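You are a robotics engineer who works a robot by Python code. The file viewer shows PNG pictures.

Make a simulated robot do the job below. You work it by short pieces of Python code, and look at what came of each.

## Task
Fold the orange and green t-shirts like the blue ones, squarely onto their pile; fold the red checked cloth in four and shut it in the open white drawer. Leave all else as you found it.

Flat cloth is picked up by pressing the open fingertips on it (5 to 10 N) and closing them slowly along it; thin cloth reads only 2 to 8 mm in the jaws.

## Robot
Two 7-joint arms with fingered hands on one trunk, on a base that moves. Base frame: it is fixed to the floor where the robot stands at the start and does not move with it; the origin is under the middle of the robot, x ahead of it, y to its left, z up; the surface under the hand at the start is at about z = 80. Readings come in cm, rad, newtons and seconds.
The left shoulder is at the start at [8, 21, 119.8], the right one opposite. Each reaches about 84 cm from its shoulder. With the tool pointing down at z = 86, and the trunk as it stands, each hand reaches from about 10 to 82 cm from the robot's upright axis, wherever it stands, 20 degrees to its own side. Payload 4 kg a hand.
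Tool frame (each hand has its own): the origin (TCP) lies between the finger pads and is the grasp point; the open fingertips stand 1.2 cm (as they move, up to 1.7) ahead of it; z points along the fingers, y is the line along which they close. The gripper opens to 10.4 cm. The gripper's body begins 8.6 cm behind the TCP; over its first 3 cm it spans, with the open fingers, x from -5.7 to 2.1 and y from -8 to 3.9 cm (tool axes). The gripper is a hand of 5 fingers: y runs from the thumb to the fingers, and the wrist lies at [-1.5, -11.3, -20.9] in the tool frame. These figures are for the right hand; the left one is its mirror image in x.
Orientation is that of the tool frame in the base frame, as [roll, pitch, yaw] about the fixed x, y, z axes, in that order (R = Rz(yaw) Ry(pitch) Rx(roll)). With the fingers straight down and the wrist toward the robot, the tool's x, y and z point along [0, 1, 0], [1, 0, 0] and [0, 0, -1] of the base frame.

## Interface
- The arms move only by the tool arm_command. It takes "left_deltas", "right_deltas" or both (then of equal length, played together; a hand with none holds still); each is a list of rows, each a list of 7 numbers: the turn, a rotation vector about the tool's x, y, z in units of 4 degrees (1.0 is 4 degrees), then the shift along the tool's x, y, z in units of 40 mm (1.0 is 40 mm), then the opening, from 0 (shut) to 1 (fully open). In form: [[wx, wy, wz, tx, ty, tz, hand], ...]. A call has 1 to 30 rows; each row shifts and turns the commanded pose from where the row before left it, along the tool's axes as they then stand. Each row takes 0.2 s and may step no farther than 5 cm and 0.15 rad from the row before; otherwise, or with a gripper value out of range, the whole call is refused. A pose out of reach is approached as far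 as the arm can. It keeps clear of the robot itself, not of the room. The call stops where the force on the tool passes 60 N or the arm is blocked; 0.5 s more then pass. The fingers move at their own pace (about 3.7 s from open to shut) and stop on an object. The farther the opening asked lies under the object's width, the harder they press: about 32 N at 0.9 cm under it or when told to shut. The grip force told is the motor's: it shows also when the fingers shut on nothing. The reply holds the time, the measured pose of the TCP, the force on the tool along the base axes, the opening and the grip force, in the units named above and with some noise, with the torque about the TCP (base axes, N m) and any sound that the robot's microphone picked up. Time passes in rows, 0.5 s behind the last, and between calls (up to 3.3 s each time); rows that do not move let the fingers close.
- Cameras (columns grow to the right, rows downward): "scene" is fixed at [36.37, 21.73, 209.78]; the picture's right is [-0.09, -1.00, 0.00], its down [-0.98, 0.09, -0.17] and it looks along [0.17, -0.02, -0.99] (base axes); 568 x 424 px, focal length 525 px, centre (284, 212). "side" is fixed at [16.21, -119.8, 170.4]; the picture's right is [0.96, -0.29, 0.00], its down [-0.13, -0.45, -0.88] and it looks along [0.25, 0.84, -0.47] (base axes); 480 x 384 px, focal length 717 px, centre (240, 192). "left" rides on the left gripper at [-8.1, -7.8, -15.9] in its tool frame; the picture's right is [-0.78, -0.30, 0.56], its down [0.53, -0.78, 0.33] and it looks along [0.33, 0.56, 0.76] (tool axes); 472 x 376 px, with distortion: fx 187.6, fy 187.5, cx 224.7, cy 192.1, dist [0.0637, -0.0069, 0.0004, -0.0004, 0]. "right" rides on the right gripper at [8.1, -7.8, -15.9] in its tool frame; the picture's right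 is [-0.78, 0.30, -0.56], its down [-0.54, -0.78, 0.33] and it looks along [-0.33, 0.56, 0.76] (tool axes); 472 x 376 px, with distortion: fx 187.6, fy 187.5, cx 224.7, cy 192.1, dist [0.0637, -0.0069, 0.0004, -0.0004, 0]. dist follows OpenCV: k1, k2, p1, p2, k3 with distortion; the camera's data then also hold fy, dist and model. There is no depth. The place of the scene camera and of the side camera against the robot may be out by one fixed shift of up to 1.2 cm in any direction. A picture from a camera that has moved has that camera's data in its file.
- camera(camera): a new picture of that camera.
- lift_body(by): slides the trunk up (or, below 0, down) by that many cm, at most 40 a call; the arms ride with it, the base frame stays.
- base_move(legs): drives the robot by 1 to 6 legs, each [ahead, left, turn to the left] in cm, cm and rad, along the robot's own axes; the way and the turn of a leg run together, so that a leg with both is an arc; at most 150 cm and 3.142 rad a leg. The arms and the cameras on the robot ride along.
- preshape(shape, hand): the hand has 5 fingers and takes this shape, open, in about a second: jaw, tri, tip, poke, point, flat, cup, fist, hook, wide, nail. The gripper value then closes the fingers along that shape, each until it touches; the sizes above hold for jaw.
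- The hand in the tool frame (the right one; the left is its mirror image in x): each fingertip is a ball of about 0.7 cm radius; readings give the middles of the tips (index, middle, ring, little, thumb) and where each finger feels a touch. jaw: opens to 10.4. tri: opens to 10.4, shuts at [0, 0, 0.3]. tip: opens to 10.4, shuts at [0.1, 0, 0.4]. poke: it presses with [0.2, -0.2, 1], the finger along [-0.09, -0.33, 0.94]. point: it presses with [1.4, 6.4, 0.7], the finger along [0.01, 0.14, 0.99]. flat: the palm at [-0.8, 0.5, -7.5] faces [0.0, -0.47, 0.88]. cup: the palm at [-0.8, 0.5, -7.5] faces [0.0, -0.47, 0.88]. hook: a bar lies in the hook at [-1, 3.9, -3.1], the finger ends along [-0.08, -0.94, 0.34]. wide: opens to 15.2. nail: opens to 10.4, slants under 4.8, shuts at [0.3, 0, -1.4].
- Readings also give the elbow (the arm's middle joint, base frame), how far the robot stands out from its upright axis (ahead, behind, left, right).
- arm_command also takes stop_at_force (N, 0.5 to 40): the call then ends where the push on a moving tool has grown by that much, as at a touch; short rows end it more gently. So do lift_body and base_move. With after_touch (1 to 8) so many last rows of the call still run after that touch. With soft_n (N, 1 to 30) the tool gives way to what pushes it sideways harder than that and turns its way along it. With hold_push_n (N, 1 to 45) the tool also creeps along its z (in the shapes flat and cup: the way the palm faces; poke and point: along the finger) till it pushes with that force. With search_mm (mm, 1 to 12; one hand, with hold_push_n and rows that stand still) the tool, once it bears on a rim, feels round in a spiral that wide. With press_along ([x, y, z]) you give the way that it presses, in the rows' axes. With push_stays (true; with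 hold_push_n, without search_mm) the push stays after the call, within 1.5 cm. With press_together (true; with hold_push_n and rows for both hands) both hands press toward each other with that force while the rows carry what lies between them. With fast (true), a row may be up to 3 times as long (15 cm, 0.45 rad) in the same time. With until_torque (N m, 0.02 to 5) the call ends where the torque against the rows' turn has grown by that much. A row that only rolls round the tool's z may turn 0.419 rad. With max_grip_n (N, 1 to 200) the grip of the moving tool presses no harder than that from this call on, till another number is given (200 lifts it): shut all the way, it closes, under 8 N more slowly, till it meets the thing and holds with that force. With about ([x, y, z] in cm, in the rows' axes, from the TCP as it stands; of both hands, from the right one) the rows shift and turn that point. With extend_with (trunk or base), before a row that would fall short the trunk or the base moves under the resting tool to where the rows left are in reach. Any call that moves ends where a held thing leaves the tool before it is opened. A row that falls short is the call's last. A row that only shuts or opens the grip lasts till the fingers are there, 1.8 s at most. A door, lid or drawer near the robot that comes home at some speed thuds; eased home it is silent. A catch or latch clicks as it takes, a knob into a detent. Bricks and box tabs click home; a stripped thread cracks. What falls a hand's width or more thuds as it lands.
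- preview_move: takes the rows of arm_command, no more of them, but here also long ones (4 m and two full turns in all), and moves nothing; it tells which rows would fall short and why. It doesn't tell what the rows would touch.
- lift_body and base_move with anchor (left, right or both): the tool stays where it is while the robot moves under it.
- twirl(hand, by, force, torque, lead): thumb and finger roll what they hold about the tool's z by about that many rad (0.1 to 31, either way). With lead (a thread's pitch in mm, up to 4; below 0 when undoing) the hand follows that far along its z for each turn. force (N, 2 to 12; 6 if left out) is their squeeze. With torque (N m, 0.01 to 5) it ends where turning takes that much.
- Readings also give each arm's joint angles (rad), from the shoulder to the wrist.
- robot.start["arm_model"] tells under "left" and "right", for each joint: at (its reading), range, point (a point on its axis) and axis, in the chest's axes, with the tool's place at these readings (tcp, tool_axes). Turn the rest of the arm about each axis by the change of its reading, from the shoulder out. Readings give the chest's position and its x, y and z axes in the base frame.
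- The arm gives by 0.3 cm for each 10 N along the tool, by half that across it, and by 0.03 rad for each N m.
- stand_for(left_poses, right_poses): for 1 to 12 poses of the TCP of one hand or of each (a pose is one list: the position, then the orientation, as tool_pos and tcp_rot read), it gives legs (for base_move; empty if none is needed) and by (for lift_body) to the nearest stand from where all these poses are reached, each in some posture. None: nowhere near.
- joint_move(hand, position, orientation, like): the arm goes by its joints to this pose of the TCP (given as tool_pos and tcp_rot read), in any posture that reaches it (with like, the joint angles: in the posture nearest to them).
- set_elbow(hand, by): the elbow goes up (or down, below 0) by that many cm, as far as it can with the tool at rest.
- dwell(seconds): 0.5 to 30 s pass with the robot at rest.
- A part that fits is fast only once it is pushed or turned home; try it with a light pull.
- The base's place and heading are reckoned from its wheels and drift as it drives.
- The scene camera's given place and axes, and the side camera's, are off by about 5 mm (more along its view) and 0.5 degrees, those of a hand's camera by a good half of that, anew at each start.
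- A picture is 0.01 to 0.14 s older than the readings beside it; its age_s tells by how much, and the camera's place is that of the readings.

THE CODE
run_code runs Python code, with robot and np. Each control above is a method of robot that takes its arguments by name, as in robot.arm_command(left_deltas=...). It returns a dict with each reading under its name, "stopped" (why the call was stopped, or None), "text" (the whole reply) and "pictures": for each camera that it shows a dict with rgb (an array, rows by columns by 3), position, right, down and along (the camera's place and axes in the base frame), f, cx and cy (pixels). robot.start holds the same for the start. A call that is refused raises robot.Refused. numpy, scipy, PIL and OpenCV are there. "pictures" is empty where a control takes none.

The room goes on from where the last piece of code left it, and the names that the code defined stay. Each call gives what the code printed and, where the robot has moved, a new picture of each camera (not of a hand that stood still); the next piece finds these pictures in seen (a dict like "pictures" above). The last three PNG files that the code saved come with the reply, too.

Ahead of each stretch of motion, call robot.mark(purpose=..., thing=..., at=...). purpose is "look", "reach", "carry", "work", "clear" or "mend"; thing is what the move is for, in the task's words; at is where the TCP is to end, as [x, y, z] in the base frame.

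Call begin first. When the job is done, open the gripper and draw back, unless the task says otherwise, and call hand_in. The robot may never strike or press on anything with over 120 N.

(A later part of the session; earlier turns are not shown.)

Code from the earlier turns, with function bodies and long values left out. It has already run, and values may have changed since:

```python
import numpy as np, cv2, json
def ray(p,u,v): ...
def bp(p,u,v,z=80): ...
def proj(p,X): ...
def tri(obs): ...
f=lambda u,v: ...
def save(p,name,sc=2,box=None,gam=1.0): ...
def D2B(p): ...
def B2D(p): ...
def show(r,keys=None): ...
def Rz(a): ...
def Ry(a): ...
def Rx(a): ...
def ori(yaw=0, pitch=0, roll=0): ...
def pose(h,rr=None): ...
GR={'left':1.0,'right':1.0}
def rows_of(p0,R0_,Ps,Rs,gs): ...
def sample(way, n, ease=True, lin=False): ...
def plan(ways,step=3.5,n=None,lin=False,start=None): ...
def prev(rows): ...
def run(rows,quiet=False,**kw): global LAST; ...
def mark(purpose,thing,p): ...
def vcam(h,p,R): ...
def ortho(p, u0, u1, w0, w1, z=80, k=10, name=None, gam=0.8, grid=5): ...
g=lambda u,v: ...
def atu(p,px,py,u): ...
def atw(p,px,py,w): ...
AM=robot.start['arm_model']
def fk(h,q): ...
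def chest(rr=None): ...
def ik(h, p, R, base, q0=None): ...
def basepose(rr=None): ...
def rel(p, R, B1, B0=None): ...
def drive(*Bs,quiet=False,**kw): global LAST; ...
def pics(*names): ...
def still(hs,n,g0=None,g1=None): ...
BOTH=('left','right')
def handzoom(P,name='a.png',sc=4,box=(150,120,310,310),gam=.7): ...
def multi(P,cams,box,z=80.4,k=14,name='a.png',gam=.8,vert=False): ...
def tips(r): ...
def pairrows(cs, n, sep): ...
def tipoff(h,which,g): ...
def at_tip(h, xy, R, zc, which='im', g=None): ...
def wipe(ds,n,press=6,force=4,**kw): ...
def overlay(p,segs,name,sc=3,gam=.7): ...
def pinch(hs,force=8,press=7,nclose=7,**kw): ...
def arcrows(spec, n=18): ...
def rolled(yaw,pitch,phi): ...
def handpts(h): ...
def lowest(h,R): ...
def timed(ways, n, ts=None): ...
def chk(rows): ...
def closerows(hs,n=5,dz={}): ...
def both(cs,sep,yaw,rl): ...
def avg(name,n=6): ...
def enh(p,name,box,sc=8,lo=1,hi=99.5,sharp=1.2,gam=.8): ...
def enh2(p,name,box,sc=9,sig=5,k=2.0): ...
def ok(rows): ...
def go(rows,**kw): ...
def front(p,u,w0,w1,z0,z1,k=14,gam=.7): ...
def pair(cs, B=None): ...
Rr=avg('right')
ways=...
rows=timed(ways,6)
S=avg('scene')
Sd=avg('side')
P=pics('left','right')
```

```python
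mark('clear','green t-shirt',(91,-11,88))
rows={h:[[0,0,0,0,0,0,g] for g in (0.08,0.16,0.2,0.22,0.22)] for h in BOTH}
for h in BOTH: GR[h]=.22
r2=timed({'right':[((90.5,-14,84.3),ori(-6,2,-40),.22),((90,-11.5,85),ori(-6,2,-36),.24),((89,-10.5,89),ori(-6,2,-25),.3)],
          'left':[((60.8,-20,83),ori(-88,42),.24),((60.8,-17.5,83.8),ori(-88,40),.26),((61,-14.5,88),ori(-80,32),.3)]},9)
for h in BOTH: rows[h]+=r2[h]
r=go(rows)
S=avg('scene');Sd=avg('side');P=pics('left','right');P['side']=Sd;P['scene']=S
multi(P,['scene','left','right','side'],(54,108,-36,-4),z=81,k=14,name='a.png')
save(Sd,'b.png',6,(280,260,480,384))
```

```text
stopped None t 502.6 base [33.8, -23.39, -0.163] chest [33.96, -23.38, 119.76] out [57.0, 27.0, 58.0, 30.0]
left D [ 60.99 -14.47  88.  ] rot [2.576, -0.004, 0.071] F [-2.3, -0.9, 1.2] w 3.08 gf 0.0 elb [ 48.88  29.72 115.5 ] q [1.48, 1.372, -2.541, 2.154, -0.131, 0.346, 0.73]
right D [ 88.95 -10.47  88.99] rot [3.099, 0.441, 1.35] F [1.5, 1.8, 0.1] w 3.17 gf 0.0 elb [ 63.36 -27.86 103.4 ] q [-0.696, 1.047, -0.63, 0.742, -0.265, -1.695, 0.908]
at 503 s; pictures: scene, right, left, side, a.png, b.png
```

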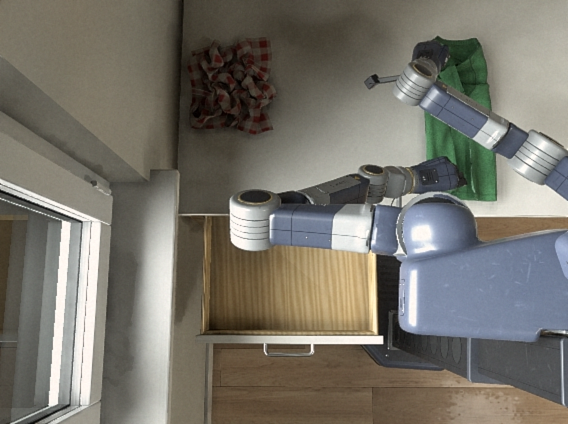

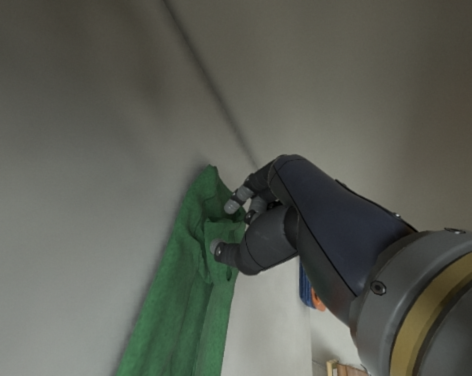

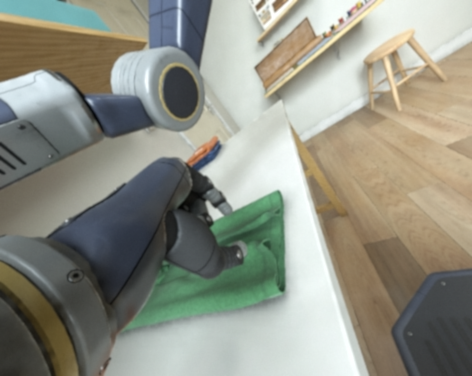

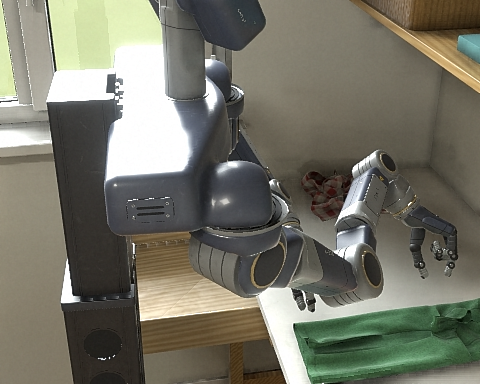

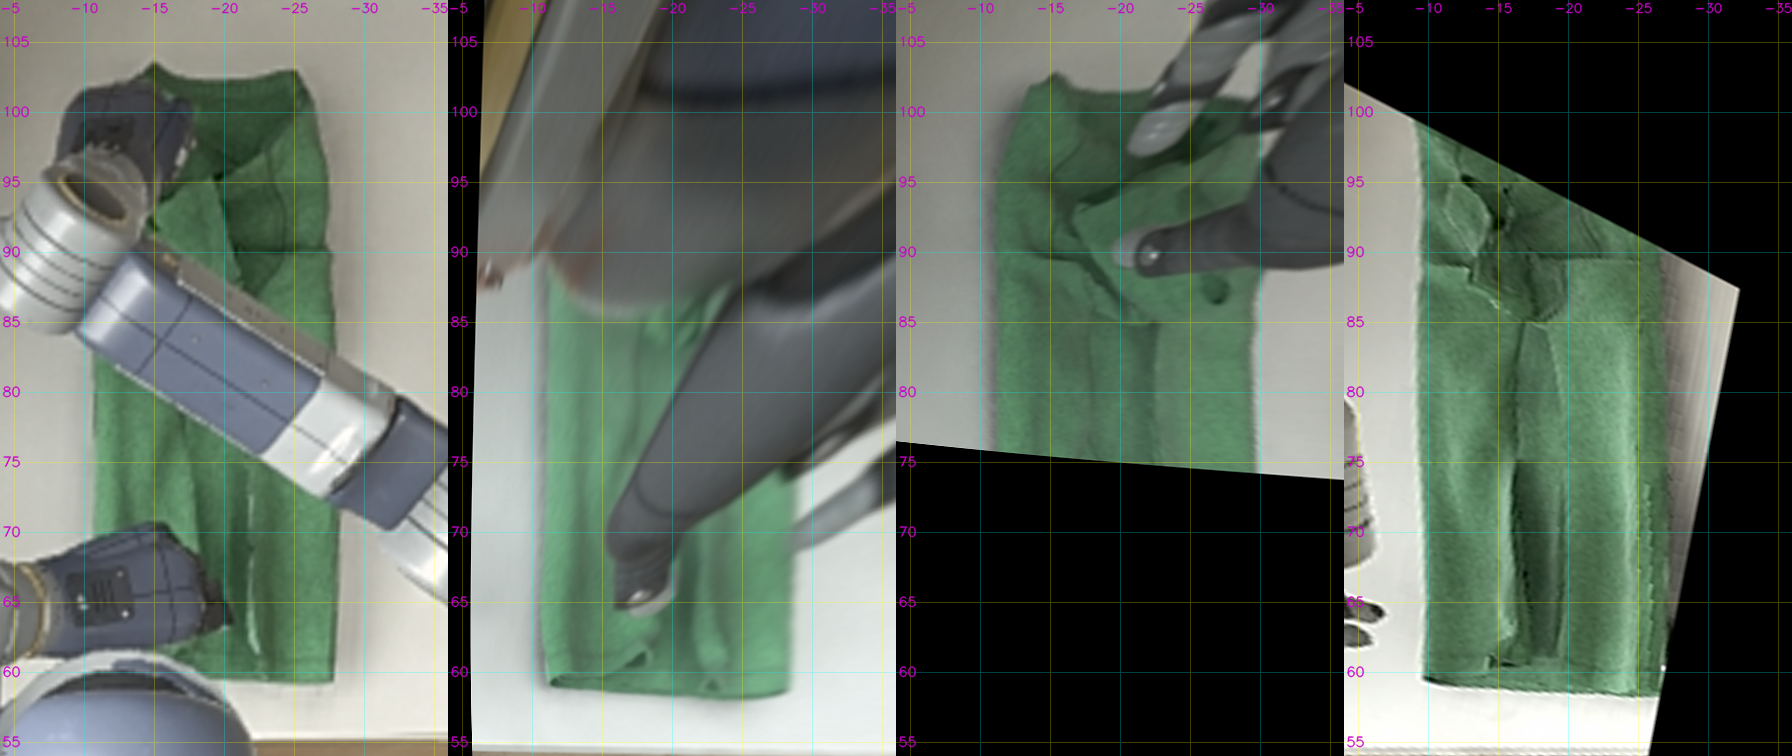

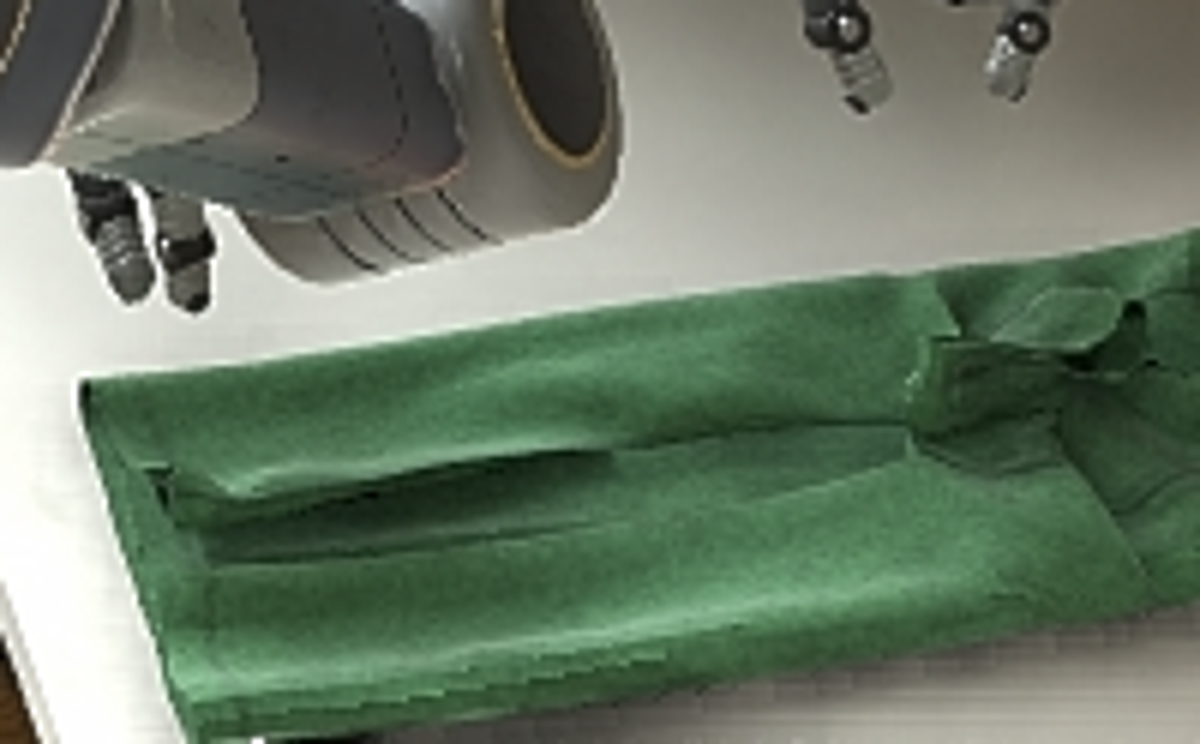

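```python
save(Sd,'a.png',14,(410,290,480,350),.7)
save(S,'b.png',12,(420,30,500,110),.7)
Rr=avg('right');save(Rr,'c.png',8,(160,160,270,310),.6)
```

```text
at 503 s; pictures: a.png, b.png, c.png
```

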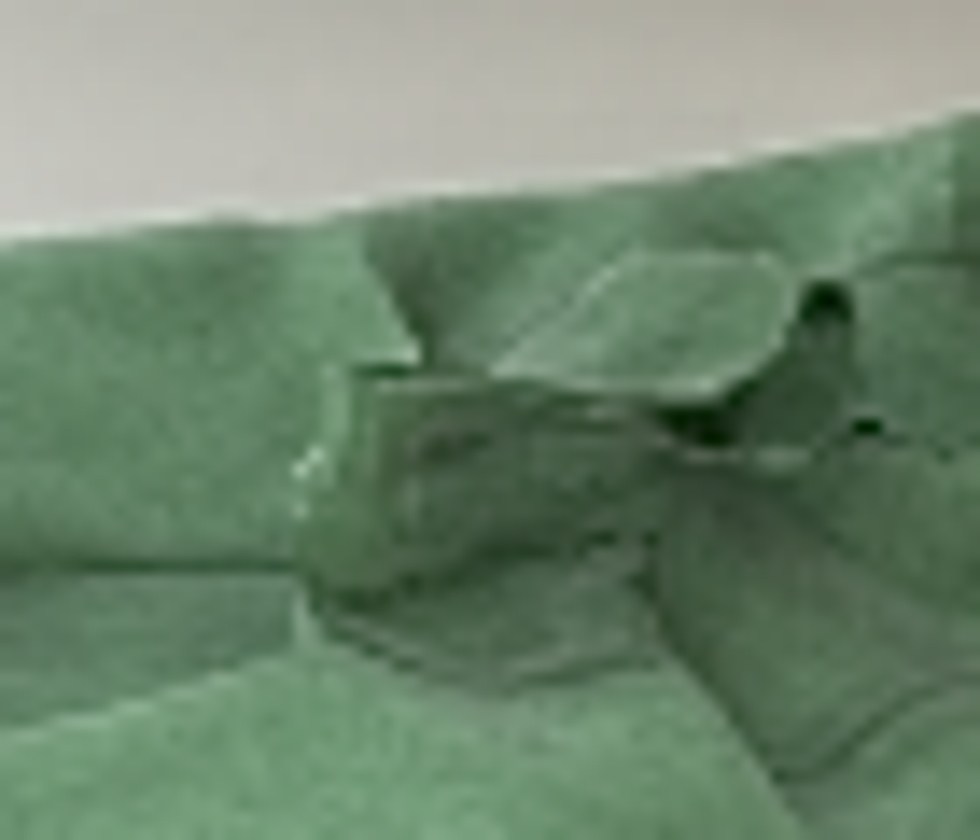

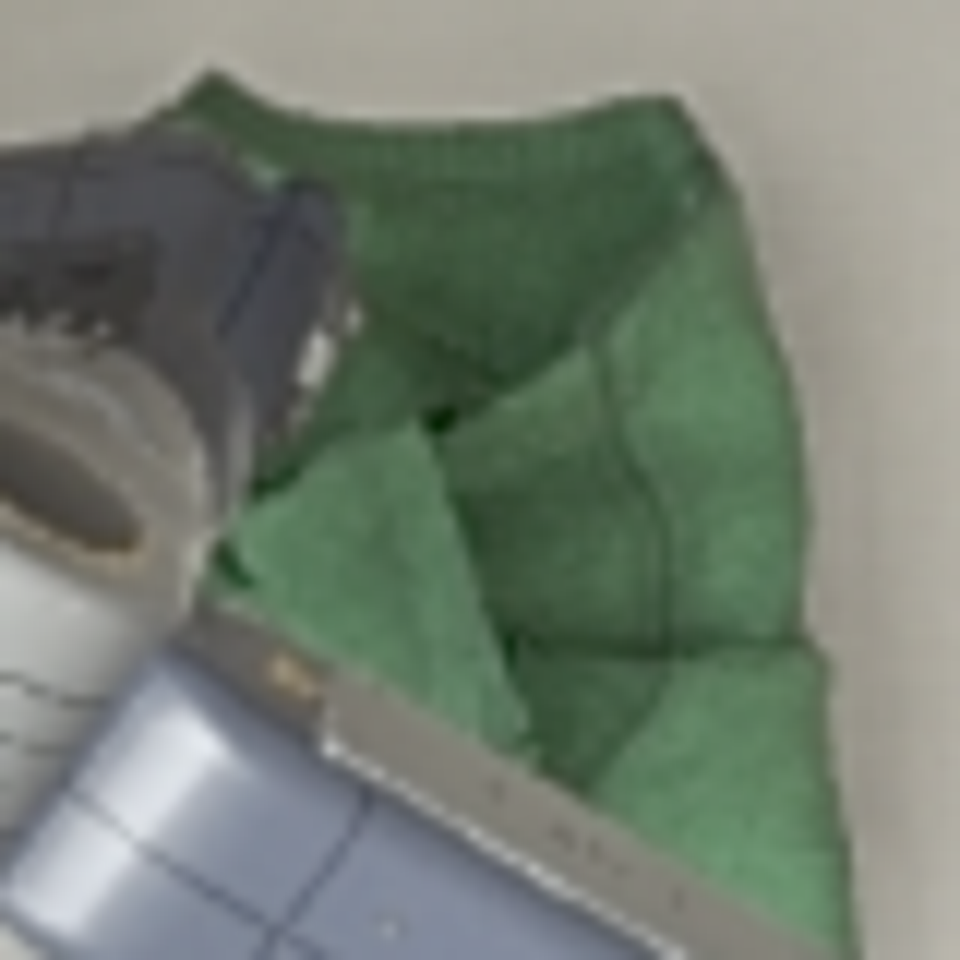

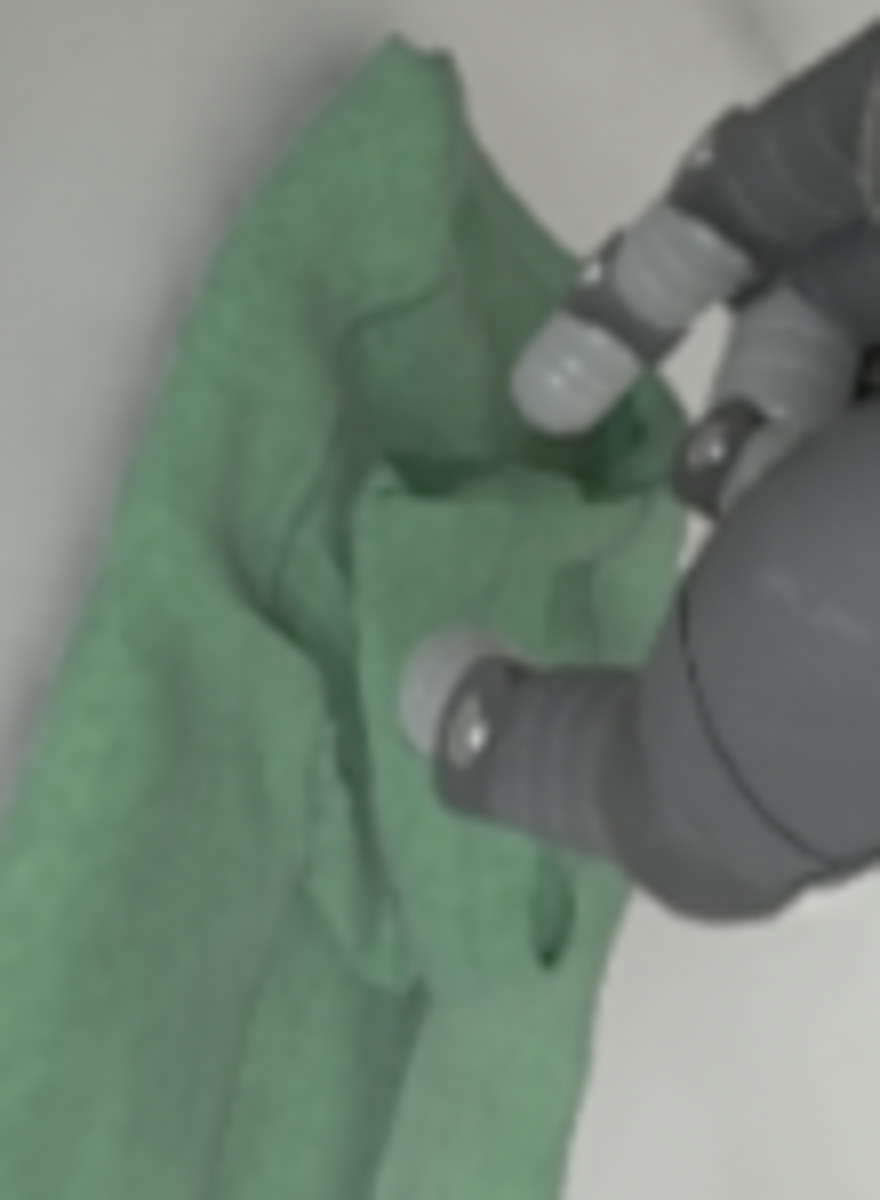

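```python
X,e=tri([(S,455,65),(Sd,460,318.2)]);print(B2D(X),e)
X,e=tri([(S,455,65),(Rr,160+550/8,160+470/8)]);print(B2D(X),e)
X,e=tri([(Sd,436.4,317.1),(Rr,160+550/8,160+960/8)]);print(B2D(X),e)
X,e=tri([(Sd,410+770/14,290+255/14),(Rr,160+380/8,160+460/8)]);print(B2D(X),e)
X,e=tri([(Sd,410+650/14,290+570/14),(S,420+510/12,30+640/12)]);print(B2D(X),e)
```

```text
[ 91.97 -17.68  84.23] [array([-1.6,  6.4]), array([ 7.8, -3.2])]
[ 93.65 -18.12  84.36] [array([-0., -0.]), array([-0.,  0.])]
[ 85.03 -18.84  85.8 ] [array([ 1.4, -0.5]), array([-1.4,  1.9])]
[ 92.6  -14.75  83.28] [array([-1.9,  1.2]), array([ 2.1, -2.3])]
[ 88.94 -20.16  83.  ] [array([ 1.7, -0.6]), array([-0.4,  1.3])]
at 503 s; pictures: none, as the robot has not moved
```

```python
mark('work','green t-shirt',(90,-11.5,85))
ways={'right':[((89.6,-19,89.5),ori(-6,2,-5),.33),((89.8,-23.3,86.6),ori(-6,2,8),.33),((89.8,-22.3,84.5),ori(-6,2,10),.33),((89.8,-17,84.4),ori(-6,2,5),.33),((89.8,-11.8,84.3),ori(-6,2,0),.33),((89.3,-9.5,88),ori(-6,2,0),.33)],
      'left':[((61,-13,89),ori(-70,27,0)),((61,-12,89),ori(-60,22,-2)),((61,-11.5,89),ori(-52,18,-4)),((61,-11,89),ori(-42,14,-6)),((60.5,-11,89),ori(-32,10,-8)),((60,-11,88.5),ori(-25,7,-10))]}
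rows=timed(ways,20)
r=go(rows)
S=avg('scene');Sd=avg('side');P=pics('left','right');P['side']=Sd;P['scene']=S
multi(P,['scene','left','right','side'],(54,108,-36,-4),z=81,k=14,name='a.png')
save(Sd,'b.png',6,(280,260,480,384))
```

```text
NOT OK left hand would fall short: row 11 (row 11: joint 1, 3, 7 at its end (1 is at the shoulder); short by 0.2 cm and 0.052 rad; the last pose is in reach with the trunk moved by 5.0 cm; with extend_with the robot looks for a place from which the rows are in reach)
left fingertips at the last pose, as now bent (base frame): [[60.5, -17.9, 88.3], [58.7, -14.8, 92.9], [59.3, -13.1, 93.3], [59.7, -12.0, 93.8], [56.7, -15.6, 87.9]]
right fingertips at the last pose, as now bent (base frame): [[90.2, -18.
right 20 max rot 0.11184524017240594 max step 3.0249573385071034
left 20 max rot 0.06480471222497924 max step 0.6518575288539675
Traceback (most recent call last):
  File "code150", line 5, in <module>
    r=go(rows)
  File "code117", line 7, in go
    if not ok(rows): raise RuntimeError('preview failed')
                     ^^^^^^^^^^^^^^^^^^^^^^^^^^^^^^^^^^^^
RuntimeError: preview failed
at 503 s; pictures: scene, side
```

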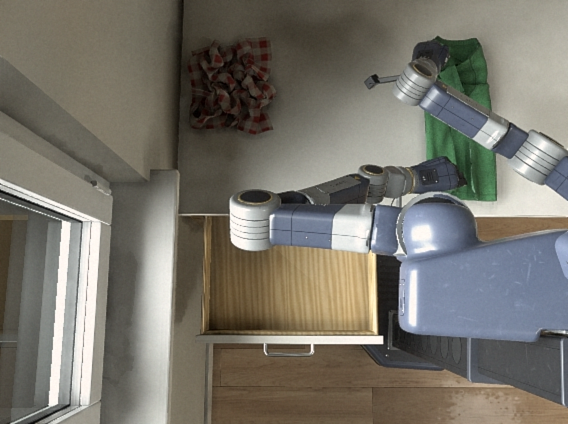

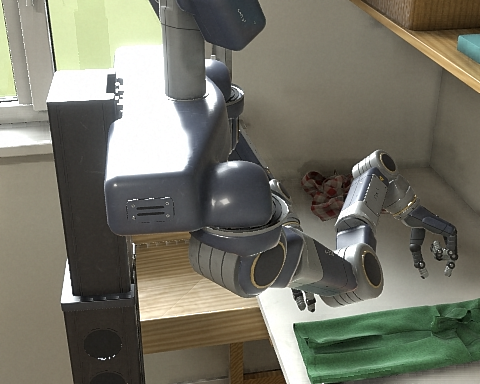

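```python
mark('work','green t-shirt',(89.8,-11.8,84.3))
rows=timed({'right':ways['right']},20)
r=go(rows)
S=avg('scene');Sd=avg('side');P=pics('right');P['side']=Sd;P['scene']=S
multi(P,['scene','right','side'],(54,108,-36,-4),z=81,k=14,name='a.png')
save(Sd,'b.png',6,(280,260,480,384))
```

```text
stopped None t 507.0 base [33.8, -23.39, -0.163] chest [33.93, -23.42, 119.74] out [57.0, 27.0, 58.0, 30.0]
left D [ 60.97 -14.47  87.95] rot [2.576, -0.004, 0.071] F [-2.4, -0.1, 1.4] w 3.08 gf 0.1 elb [ 48.88  29.72 115.4 ] q [1.48, 1.372, -2.541, 2.152, -0.131, 0.347, 0.73]
right D [89.28 -9.5  87.96] rot [3.105, -0.003, 1.375] F [1.3, 1.1, -1.3] w 3.45 gf 0.2 elb [ 61.5  -33.56  98.1 ] q [-0.52, 0.822, -0.541, 1.147, -0.178, -1.499, 0.997]
at 507 s; pictures: scene, right, side, a.png, b.png
```

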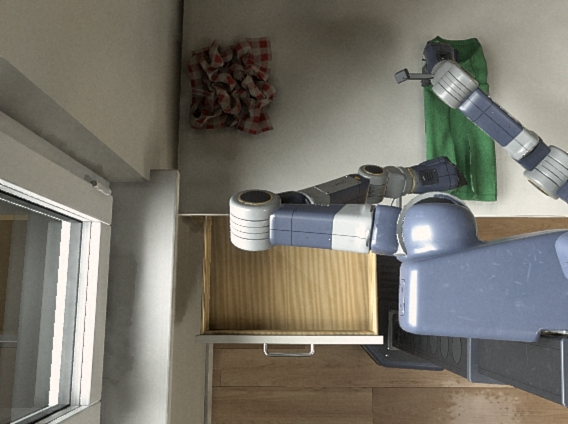

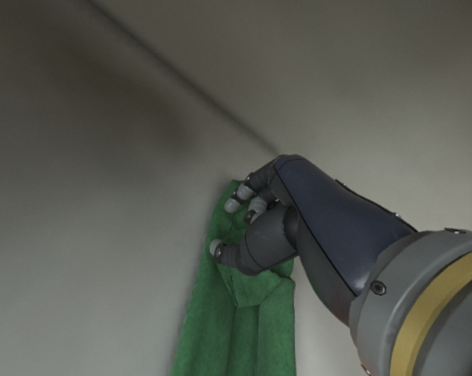

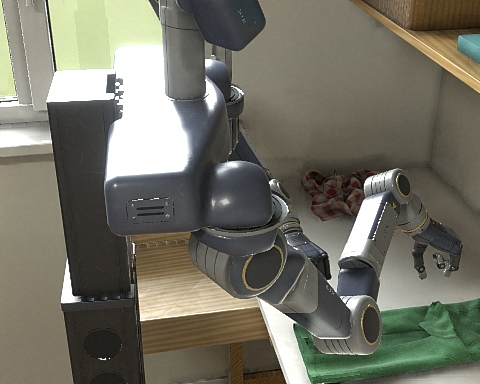

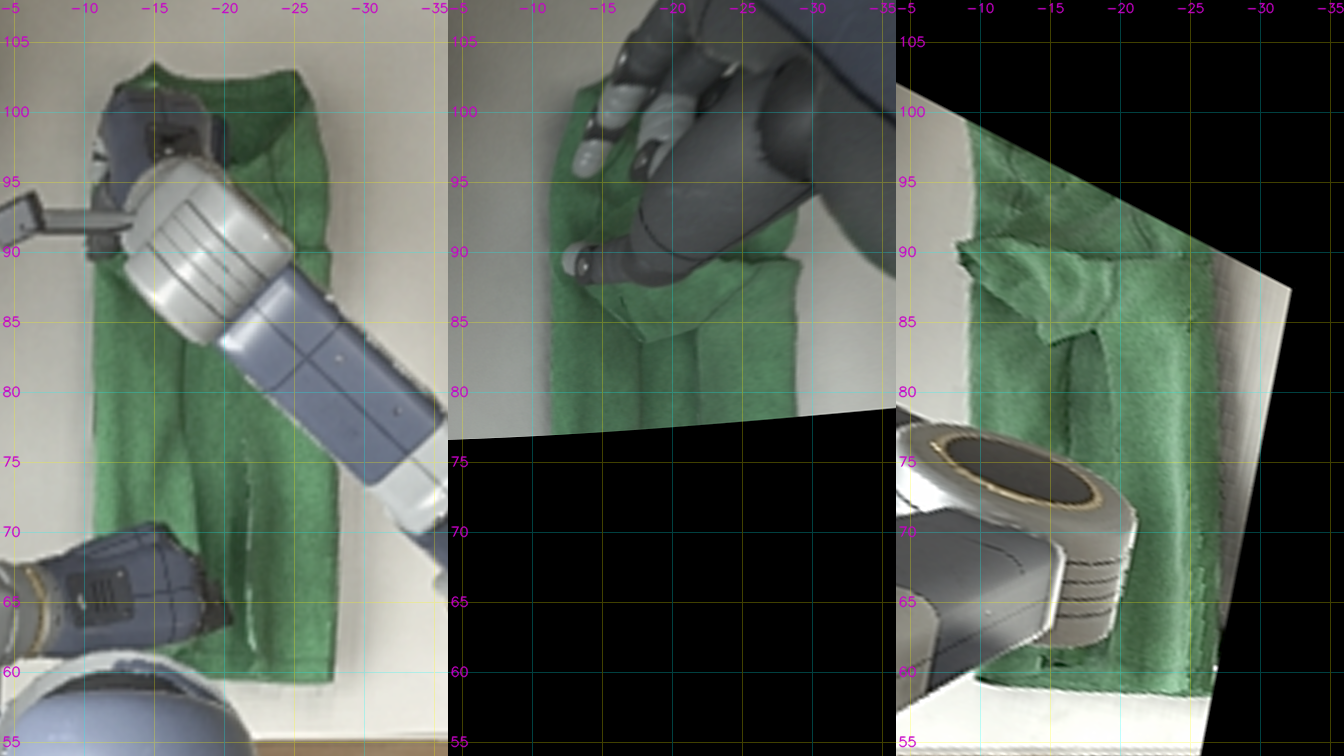

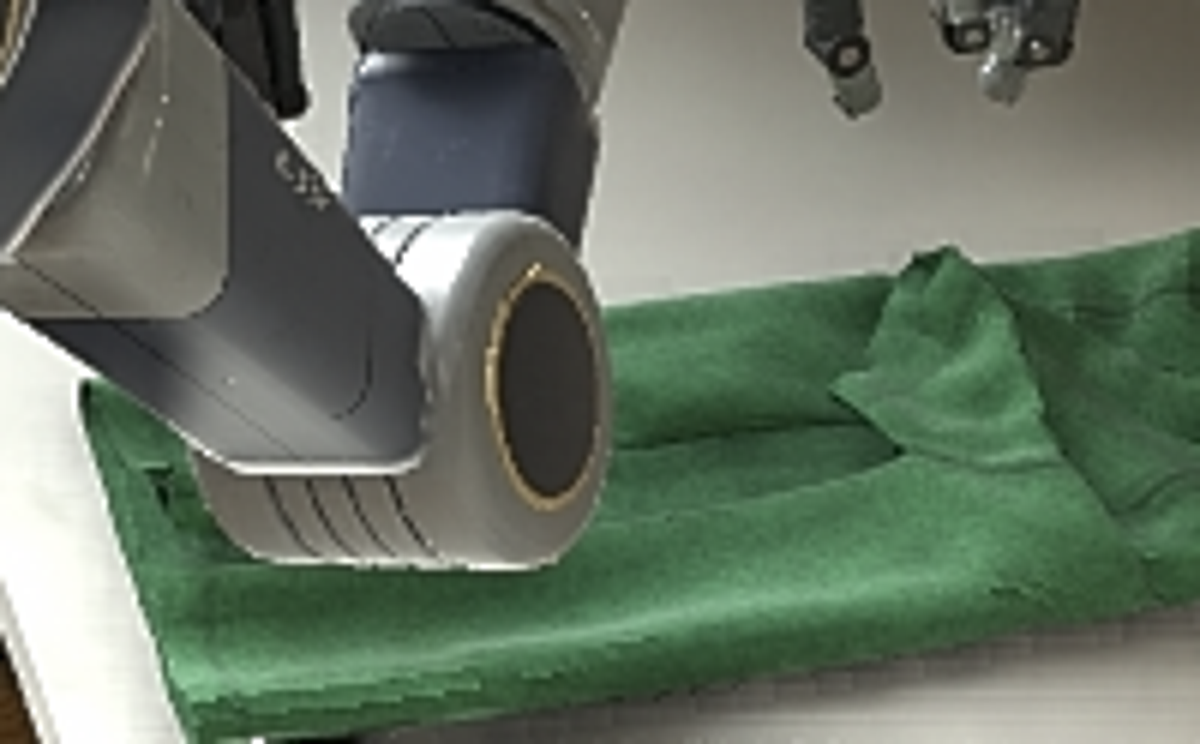

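```python
for h in BOTH: print(np.round(AM[h]['range'],2).tolist())
for bu in (20,23,26):
    for h,p,R in(('left',(60.3,-13.2,81.2),ori(-12,5,-14)),('right',(59.7,-26,81.2),ori(12,5,14))):
        q,e,pts=ik(h,p,R,(bu,-20,0,119.8));print(bu,h,np.round(q,2),round(e,2),'elbow',pts[3],'wrist',pts[5])
for pt in(0,-15,-30):
    for h,p,R in(('left',(101,-13.2,85),ori(-12,pt,-14)),('right',(101,-26,85),ori(12,pt,14))):
        q,e,pts=ik(h,p,R,(36,-20,0,119.8));print(pt,h,np.round(q,2),round(e,2),'elbow',pts[3],'wrist',pts[5])
```

```text
[[-1.87, 1.87], [-1.15, 2.16], [-2.57, 2.57], [0.03, 2.57], [-2.86, 2.86], [-2.01, 2.01], [-3.0, 3.0]]
[[-1.87, 1.87], [-1.15, 2.16], [-2.57, 2.57], [0.03, 2.57], [-2.86, 2.86], [-2.01, 2.01], [-3.0, 3.0]]
20 left [ 1.13  0.88 -2.1   1.99  0.19 -0.88  1.19] 0.0 elbow [ 36.44  23.22 101.65] wrist [ 48.9   -4.12 100.07]
20 right [-0.24 -0.18 -0.04  2.    0.16 -1.07  0.12] 0.0 elbow [ 20.85 -42.88  90.6 ] wrist [ 48.3  -35.09 100.08]
23 left [ 1.29  0.8  -2.21  2.07  0.11 -0.91  1.12] 0.0 elbow [35.47 22.8  99.78] wrist [ 48.9   -4.11 100.07]
23 right [-0.34 -0.29  0.01  2.07  0.13 -1.03  0.17] 0.0 elbow [ 21.05 -44.49  91.56] wrist [ 48.3  -35.09 100.08]
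26 left [ 1.46  0.75 -2.37  2.14  0.02 -0.93  1.08] 0.0 elbow [34.74 22.39 98.83] wrist [ 48.9   -4.11 100.07]
26 right [-0.44 -0.4   0.03  2.14  0.08 -0.98  0.26] 0.0 elbow [ 21.54 -46.79  92.93] wrist [ 48.3  -35.09 100.08]
0 left [ 0.42  1.34 -1.79  1.04  1.33 -0.6   0.63] 0.01 elbow [ 69.75  14.7  113.6 ] wrist [ 91.25  -4.47 104.94]
0 right [ 0.02  0.76 -0.29  1.04  0.4  -1.12  0.08] 0.0 elbow [ 63.2  -41.95  96.87] wrist [ 91.25 -34.73 104.94]
-15 left [ 0.25  1.31 -1.53  0.72  1.47 -0.97  0.35] 0.01 elbow [ 71.36   9.9  111.97] wrist [ 96.68  -5.62 107.2 ]
-15 right [-0.07  0.99 -0.21  0.71  0.38 -1.3   0.09] 0.0 elbow [ 67.79 -39.87 101.75] wrist [ 96.68 -33.58 107.2 ]
-30 left [-0.11  1.36 -1.14  0.05  1.34 -1.26  0.03] 0.42 elbow [ 72.97  -0.38 112.76] wrist [101.97  -6.8  108.01]
-30 right [-0.15  1.34 -0.09  0.05  0.3  -1.27  0.03] 0.53 elbow [ 72.3  -37.1  111.16] wrist [101.83 -32.43 108.04]
at 507 s; pictures: none, as the robot has not moved
```

```python
mark('reach','green t-shirt',(60.3,-13.2,83))
drive((23,-20,0))
ways={'left':[((54,-11,89),ori(-45,16,-7),.35),((60.3,-13.2,83.3),ori(-12,5,-14),.35)],
      'right':[((67,-22,89),ori(5,4,8),.35),((59.7,-26,83.3),ori(12,5,14),.35)]}
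rows=timed(ways,14)
r=go(rows)
S=avg('scene');Sd=avg('side');P=pics('left','right');P['side']=Sd;P['scene']=S
multi(P,['scene','left','right'],(52,108,-36,-4),z=80.8,k=16,name='a.png')
handzoom(P,'b.png')
```

```text
stopped None t 508.9 base [20.99, -22.32, -0.098] chest [21.12, -22.19, 119.74] out [58.0, 27.0, 58.0, 30.0]
left D [ 47.71 -12.87  87.93] rot [2.576, -0.004, 0.135] F [-2.0, -0.6, 0.6] w 3.08 gf 0.0 elb [ 32.74  30.38 115.5 ] q [1.48, 1.372, -2.541, 2.152, -0.131, 0.347, 0.73]
right D [75.67 -6.1  87.93] rot [3.107, -0.003, 1.44] F [0.4, 0.9, 0.1] w 3.45 gf 0.1 elb [ 49.39 -31.91  98.1 ] q [-0.52, 0.822, -0.541, 1.143, -0.178, -1.499, 0.997]
base D [ 23.03 -20.21  -0.11]
stopped None t 512.2 base [21.0, -22.32, -0.098] chest [21.04, -22.28, 119.72] out [42.0, 27.0, 51.0, 28.0]
left D [ 60.28 -13.22  83.29] rot [3.055, 0.243, 1.243] F [-1.2, 0.1, -0.2] w 3.55 gf 0.1 elb [ 38.96  24.25 102.8 ] q [1.183, 0.932, -2.175, 2.136, 0.147, -0.955, 1.258]
right D [ 59.67 -26.08  83.31] rot [3.052, -0.24, 1.702] F [0.0, 0.0, -0.2] w 3.59 gf 0.0 elb [ 20.75 -41.3   91.4 ] q [0.063, -0.279, -0.335, 2.138, 0.099, -1.129, 0.079]
at 512 s; pictures: scene, right, left, side, a.png, b.png
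```

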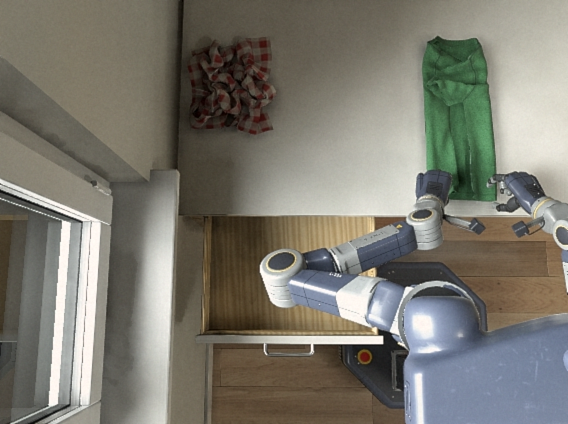

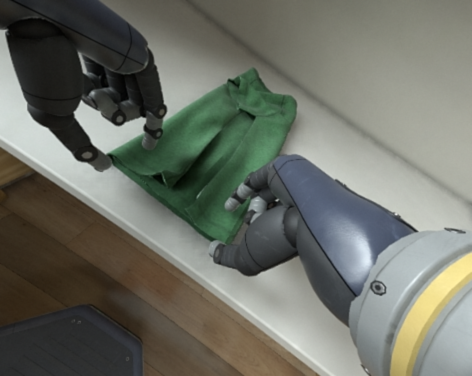

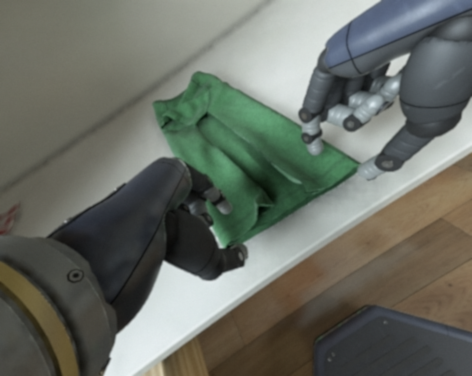

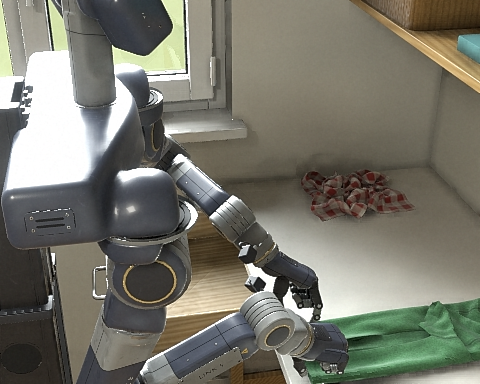

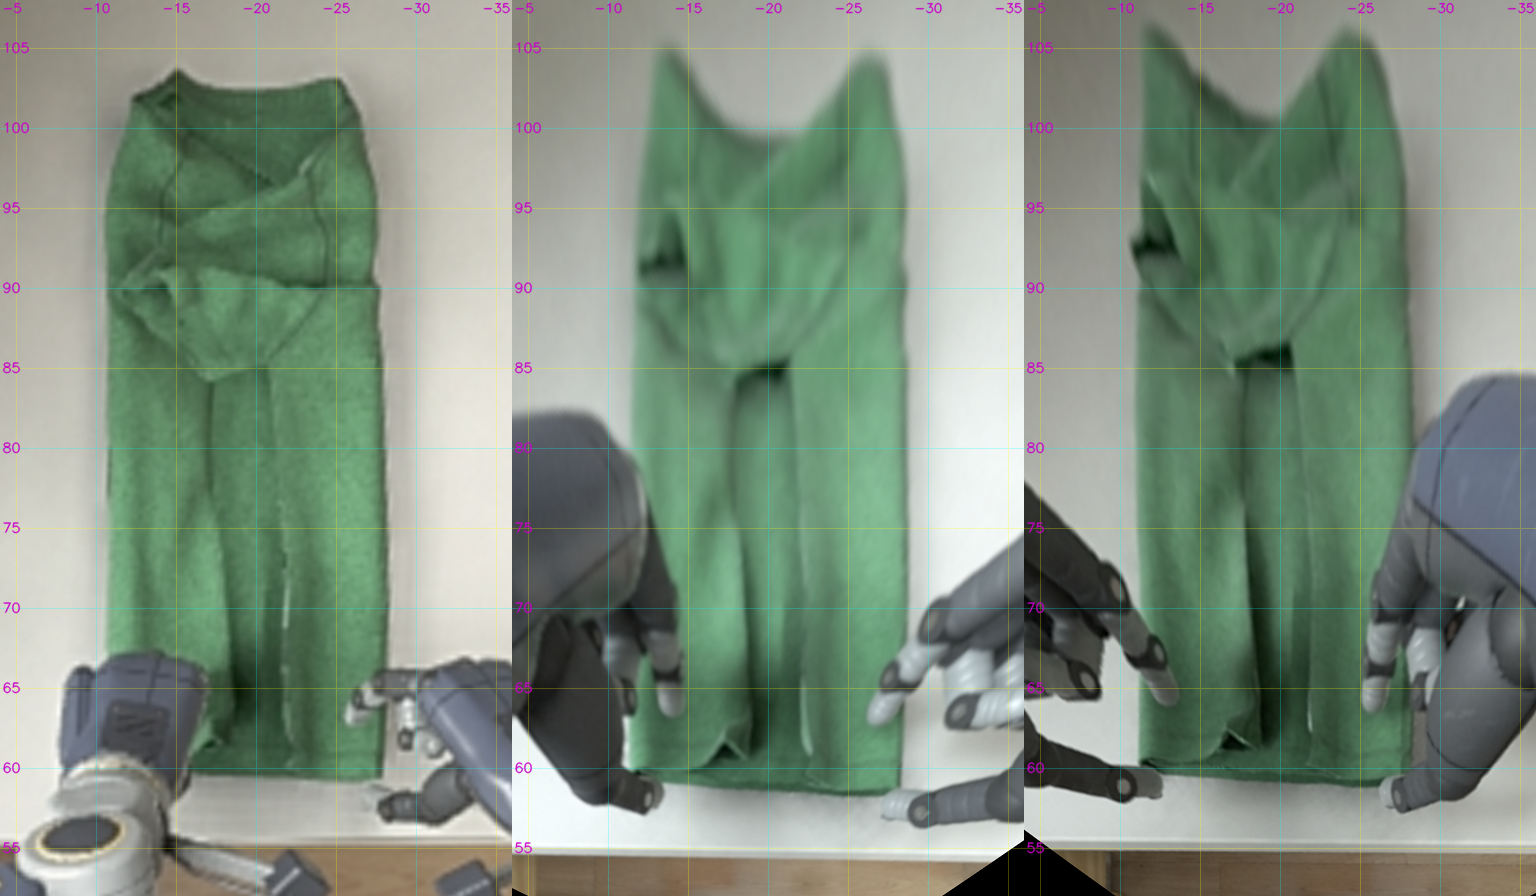

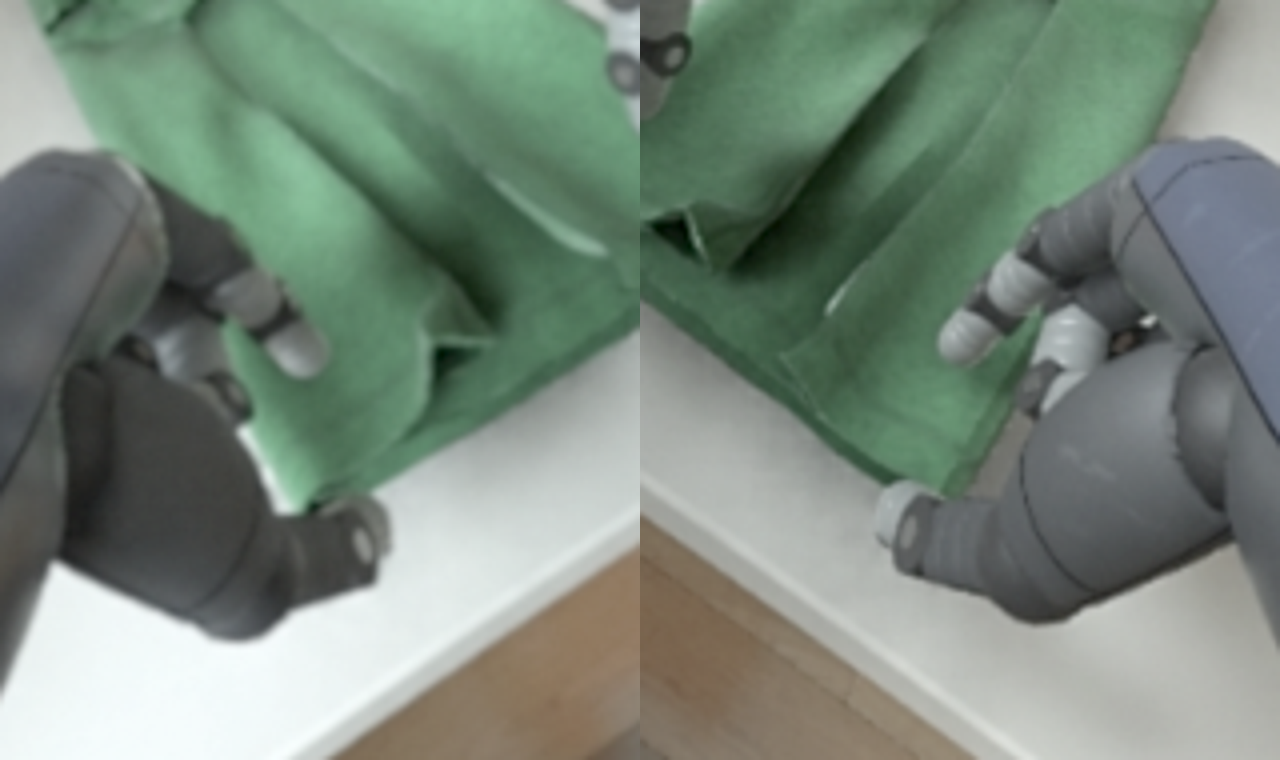

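```python
mark('reach','green t-shirt',(60.3,-13.5,81.2))
rows=timed({'left':[((60.3,-13.2,82.2),ori(-12,5,-14),.35)],'right':[((59.7,-26.1,82.2),ori(12,5,14),.35)]},2)
go(rows,quiet=True)
r=pinch(BOTH,force=7,press=5,nclose=7)
P=pics('left','right');handzoom(P,'b.png',sc=3,box=(110,100,380,310))
```

```text
stopped None t 517.4 base [21.0, -22.32, -0.098] chest [20.9, -22.26, 119.72] out [42.0, 27.0, 51.0, 28.0]
left D [ 60.34 -13.57  81.2 ] rot [3.041, 0.243, 1.239] F [-0.2, 0.7, 8.1] w 0.87 gf 10.4 elb [ 38.21  23.67 101.6 ] q [1.206, 0.883, -2.232, 2.075, 0.063, -0.904, 1.272]
right D [ 59.83 -25.59  81.14] rot [3.041, -0.247, 1.713] F [-0.4, -0.6, 7.7] w 1.23 gf 10.2 elb [ 20.05 -41.27  91.7 ] q [0.059, -0.302, -0.326, 2.07, 0.12, -1.031, 0.049]
['left_fingertips: [[-0.13, 0.69, 0.33], [0.77, -0.17, -5.95], [2.47, -0.39, -6.6], [3.71, -0.58, -7.0], [-0.07, -0.86, 0.18]]', 'left_touch: [-, -, -, -, [0.49, -0.86, 0.98]]', 'right_fingertips: [[0.11, 0.74, 0.23], [-0.82, -0.28, -5.86], [-2.51, -0.54, -6.44], [-3.69, -0.47, -7.07], [0.08, -0.73, 0.07]]']
at 518 s; pictures: scene, right, left, side, b.png
```

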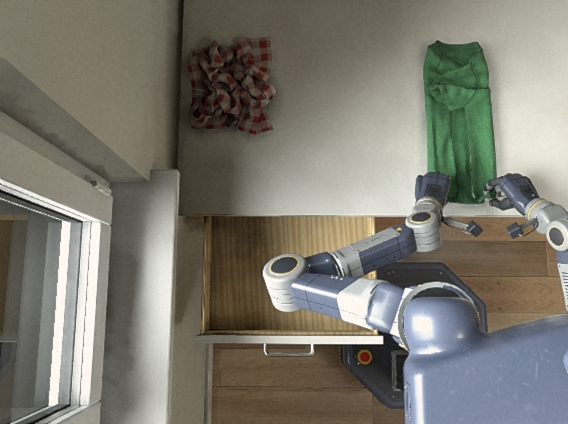

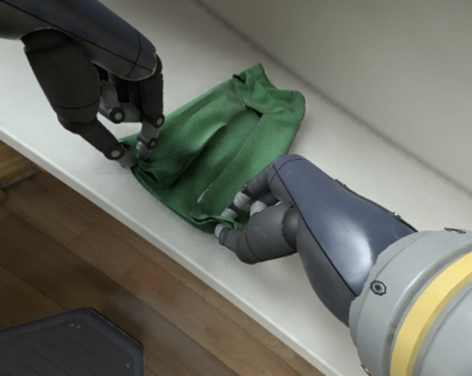

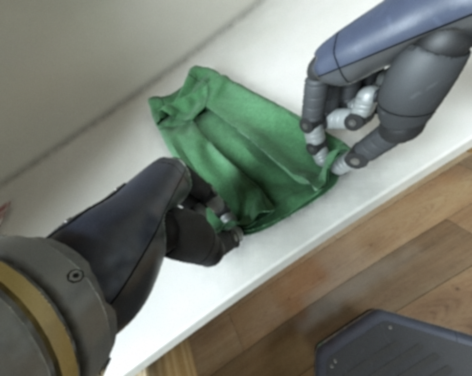

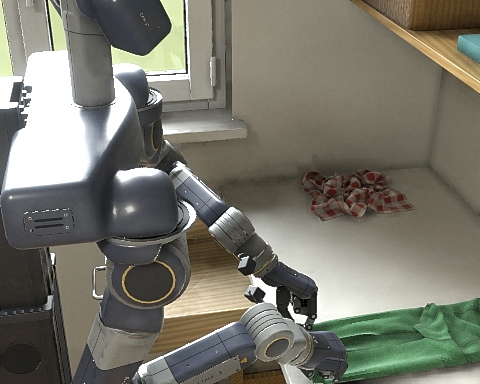

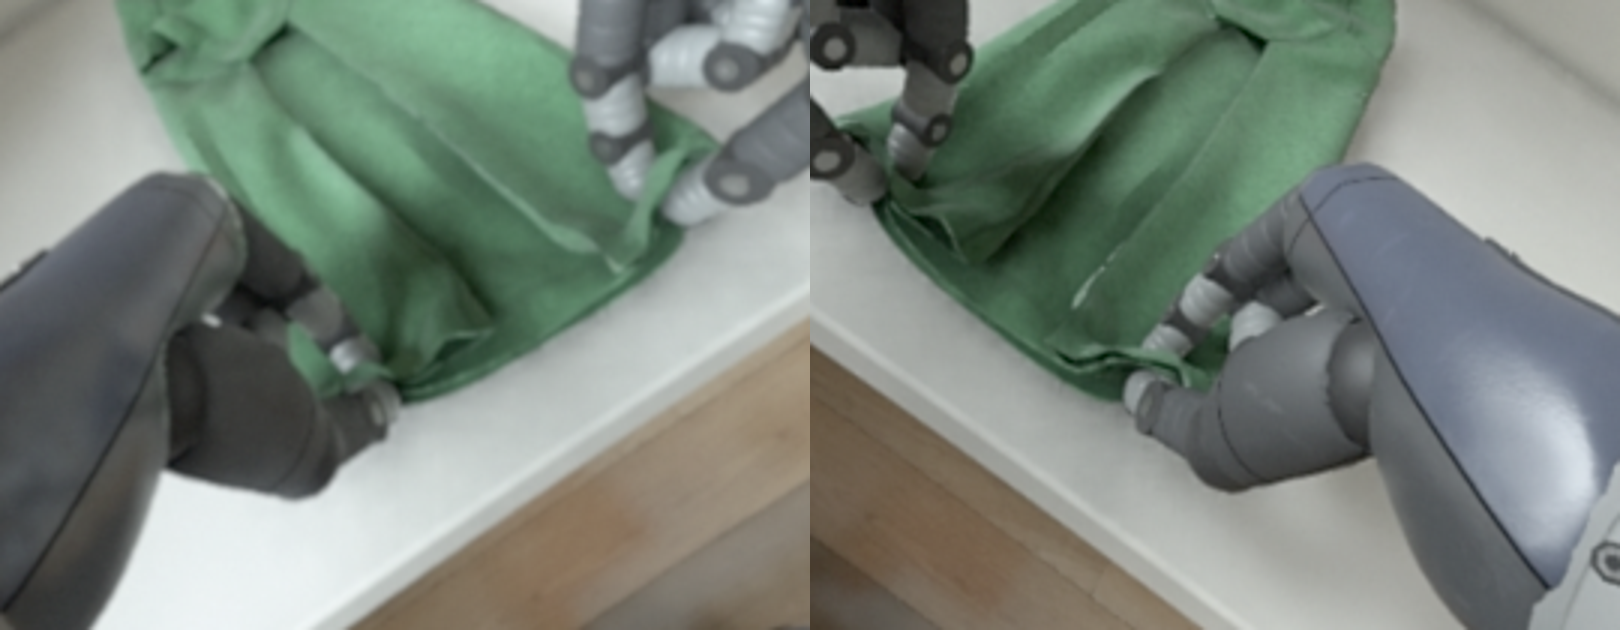

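```python
mark('work','green t-shirt',(66,-13.4,90))
W=both([(61.3,-19.6,84.5,3),(65.5,-19.6,90.5,-2)],12.6,12,14)
rows=timed(W,8)
r=go(rows)
S=avg('scene');Sd=avg('side');P=pics('left','right');P['side']=Sd;P['scene']=S
handzoom(P,'b.png',sc=3,box=(110,80,400,330))
save(Sd,'a.png',5,(260,230,480,384))
```

```text
stopped None t 520.7 base [21.0, -22.32, -0.098] chest [21.13, -22.31, 119.68] out [48.0, 27.0, 51.0, 28.0]
left D [ 65.57 -13.35  90.14] rot [-3.098, 0.246, 1.278] F [-2.0, 0.6, 0.7] w 0.98 gf 4.1 elb [ 46.38  23.35 107.1 ] q [0.908, 1.129, -1.714, 2.058, 0.712, -1.143, 1.121]
right D [ 65.51 -25.88  89.99] rot [-3.098, -0.242, 1.677] F [-0.2, 0.4, -1.9] w 0.88 gf 4.5 elb [ 35.72 -42.27  90.  ] q [0.052, 0.229, -0.353, 2.039, 0.213, -1.614, 0.265]
at 521 s; pictures: scene, right, left, side, b.png, a.png
```

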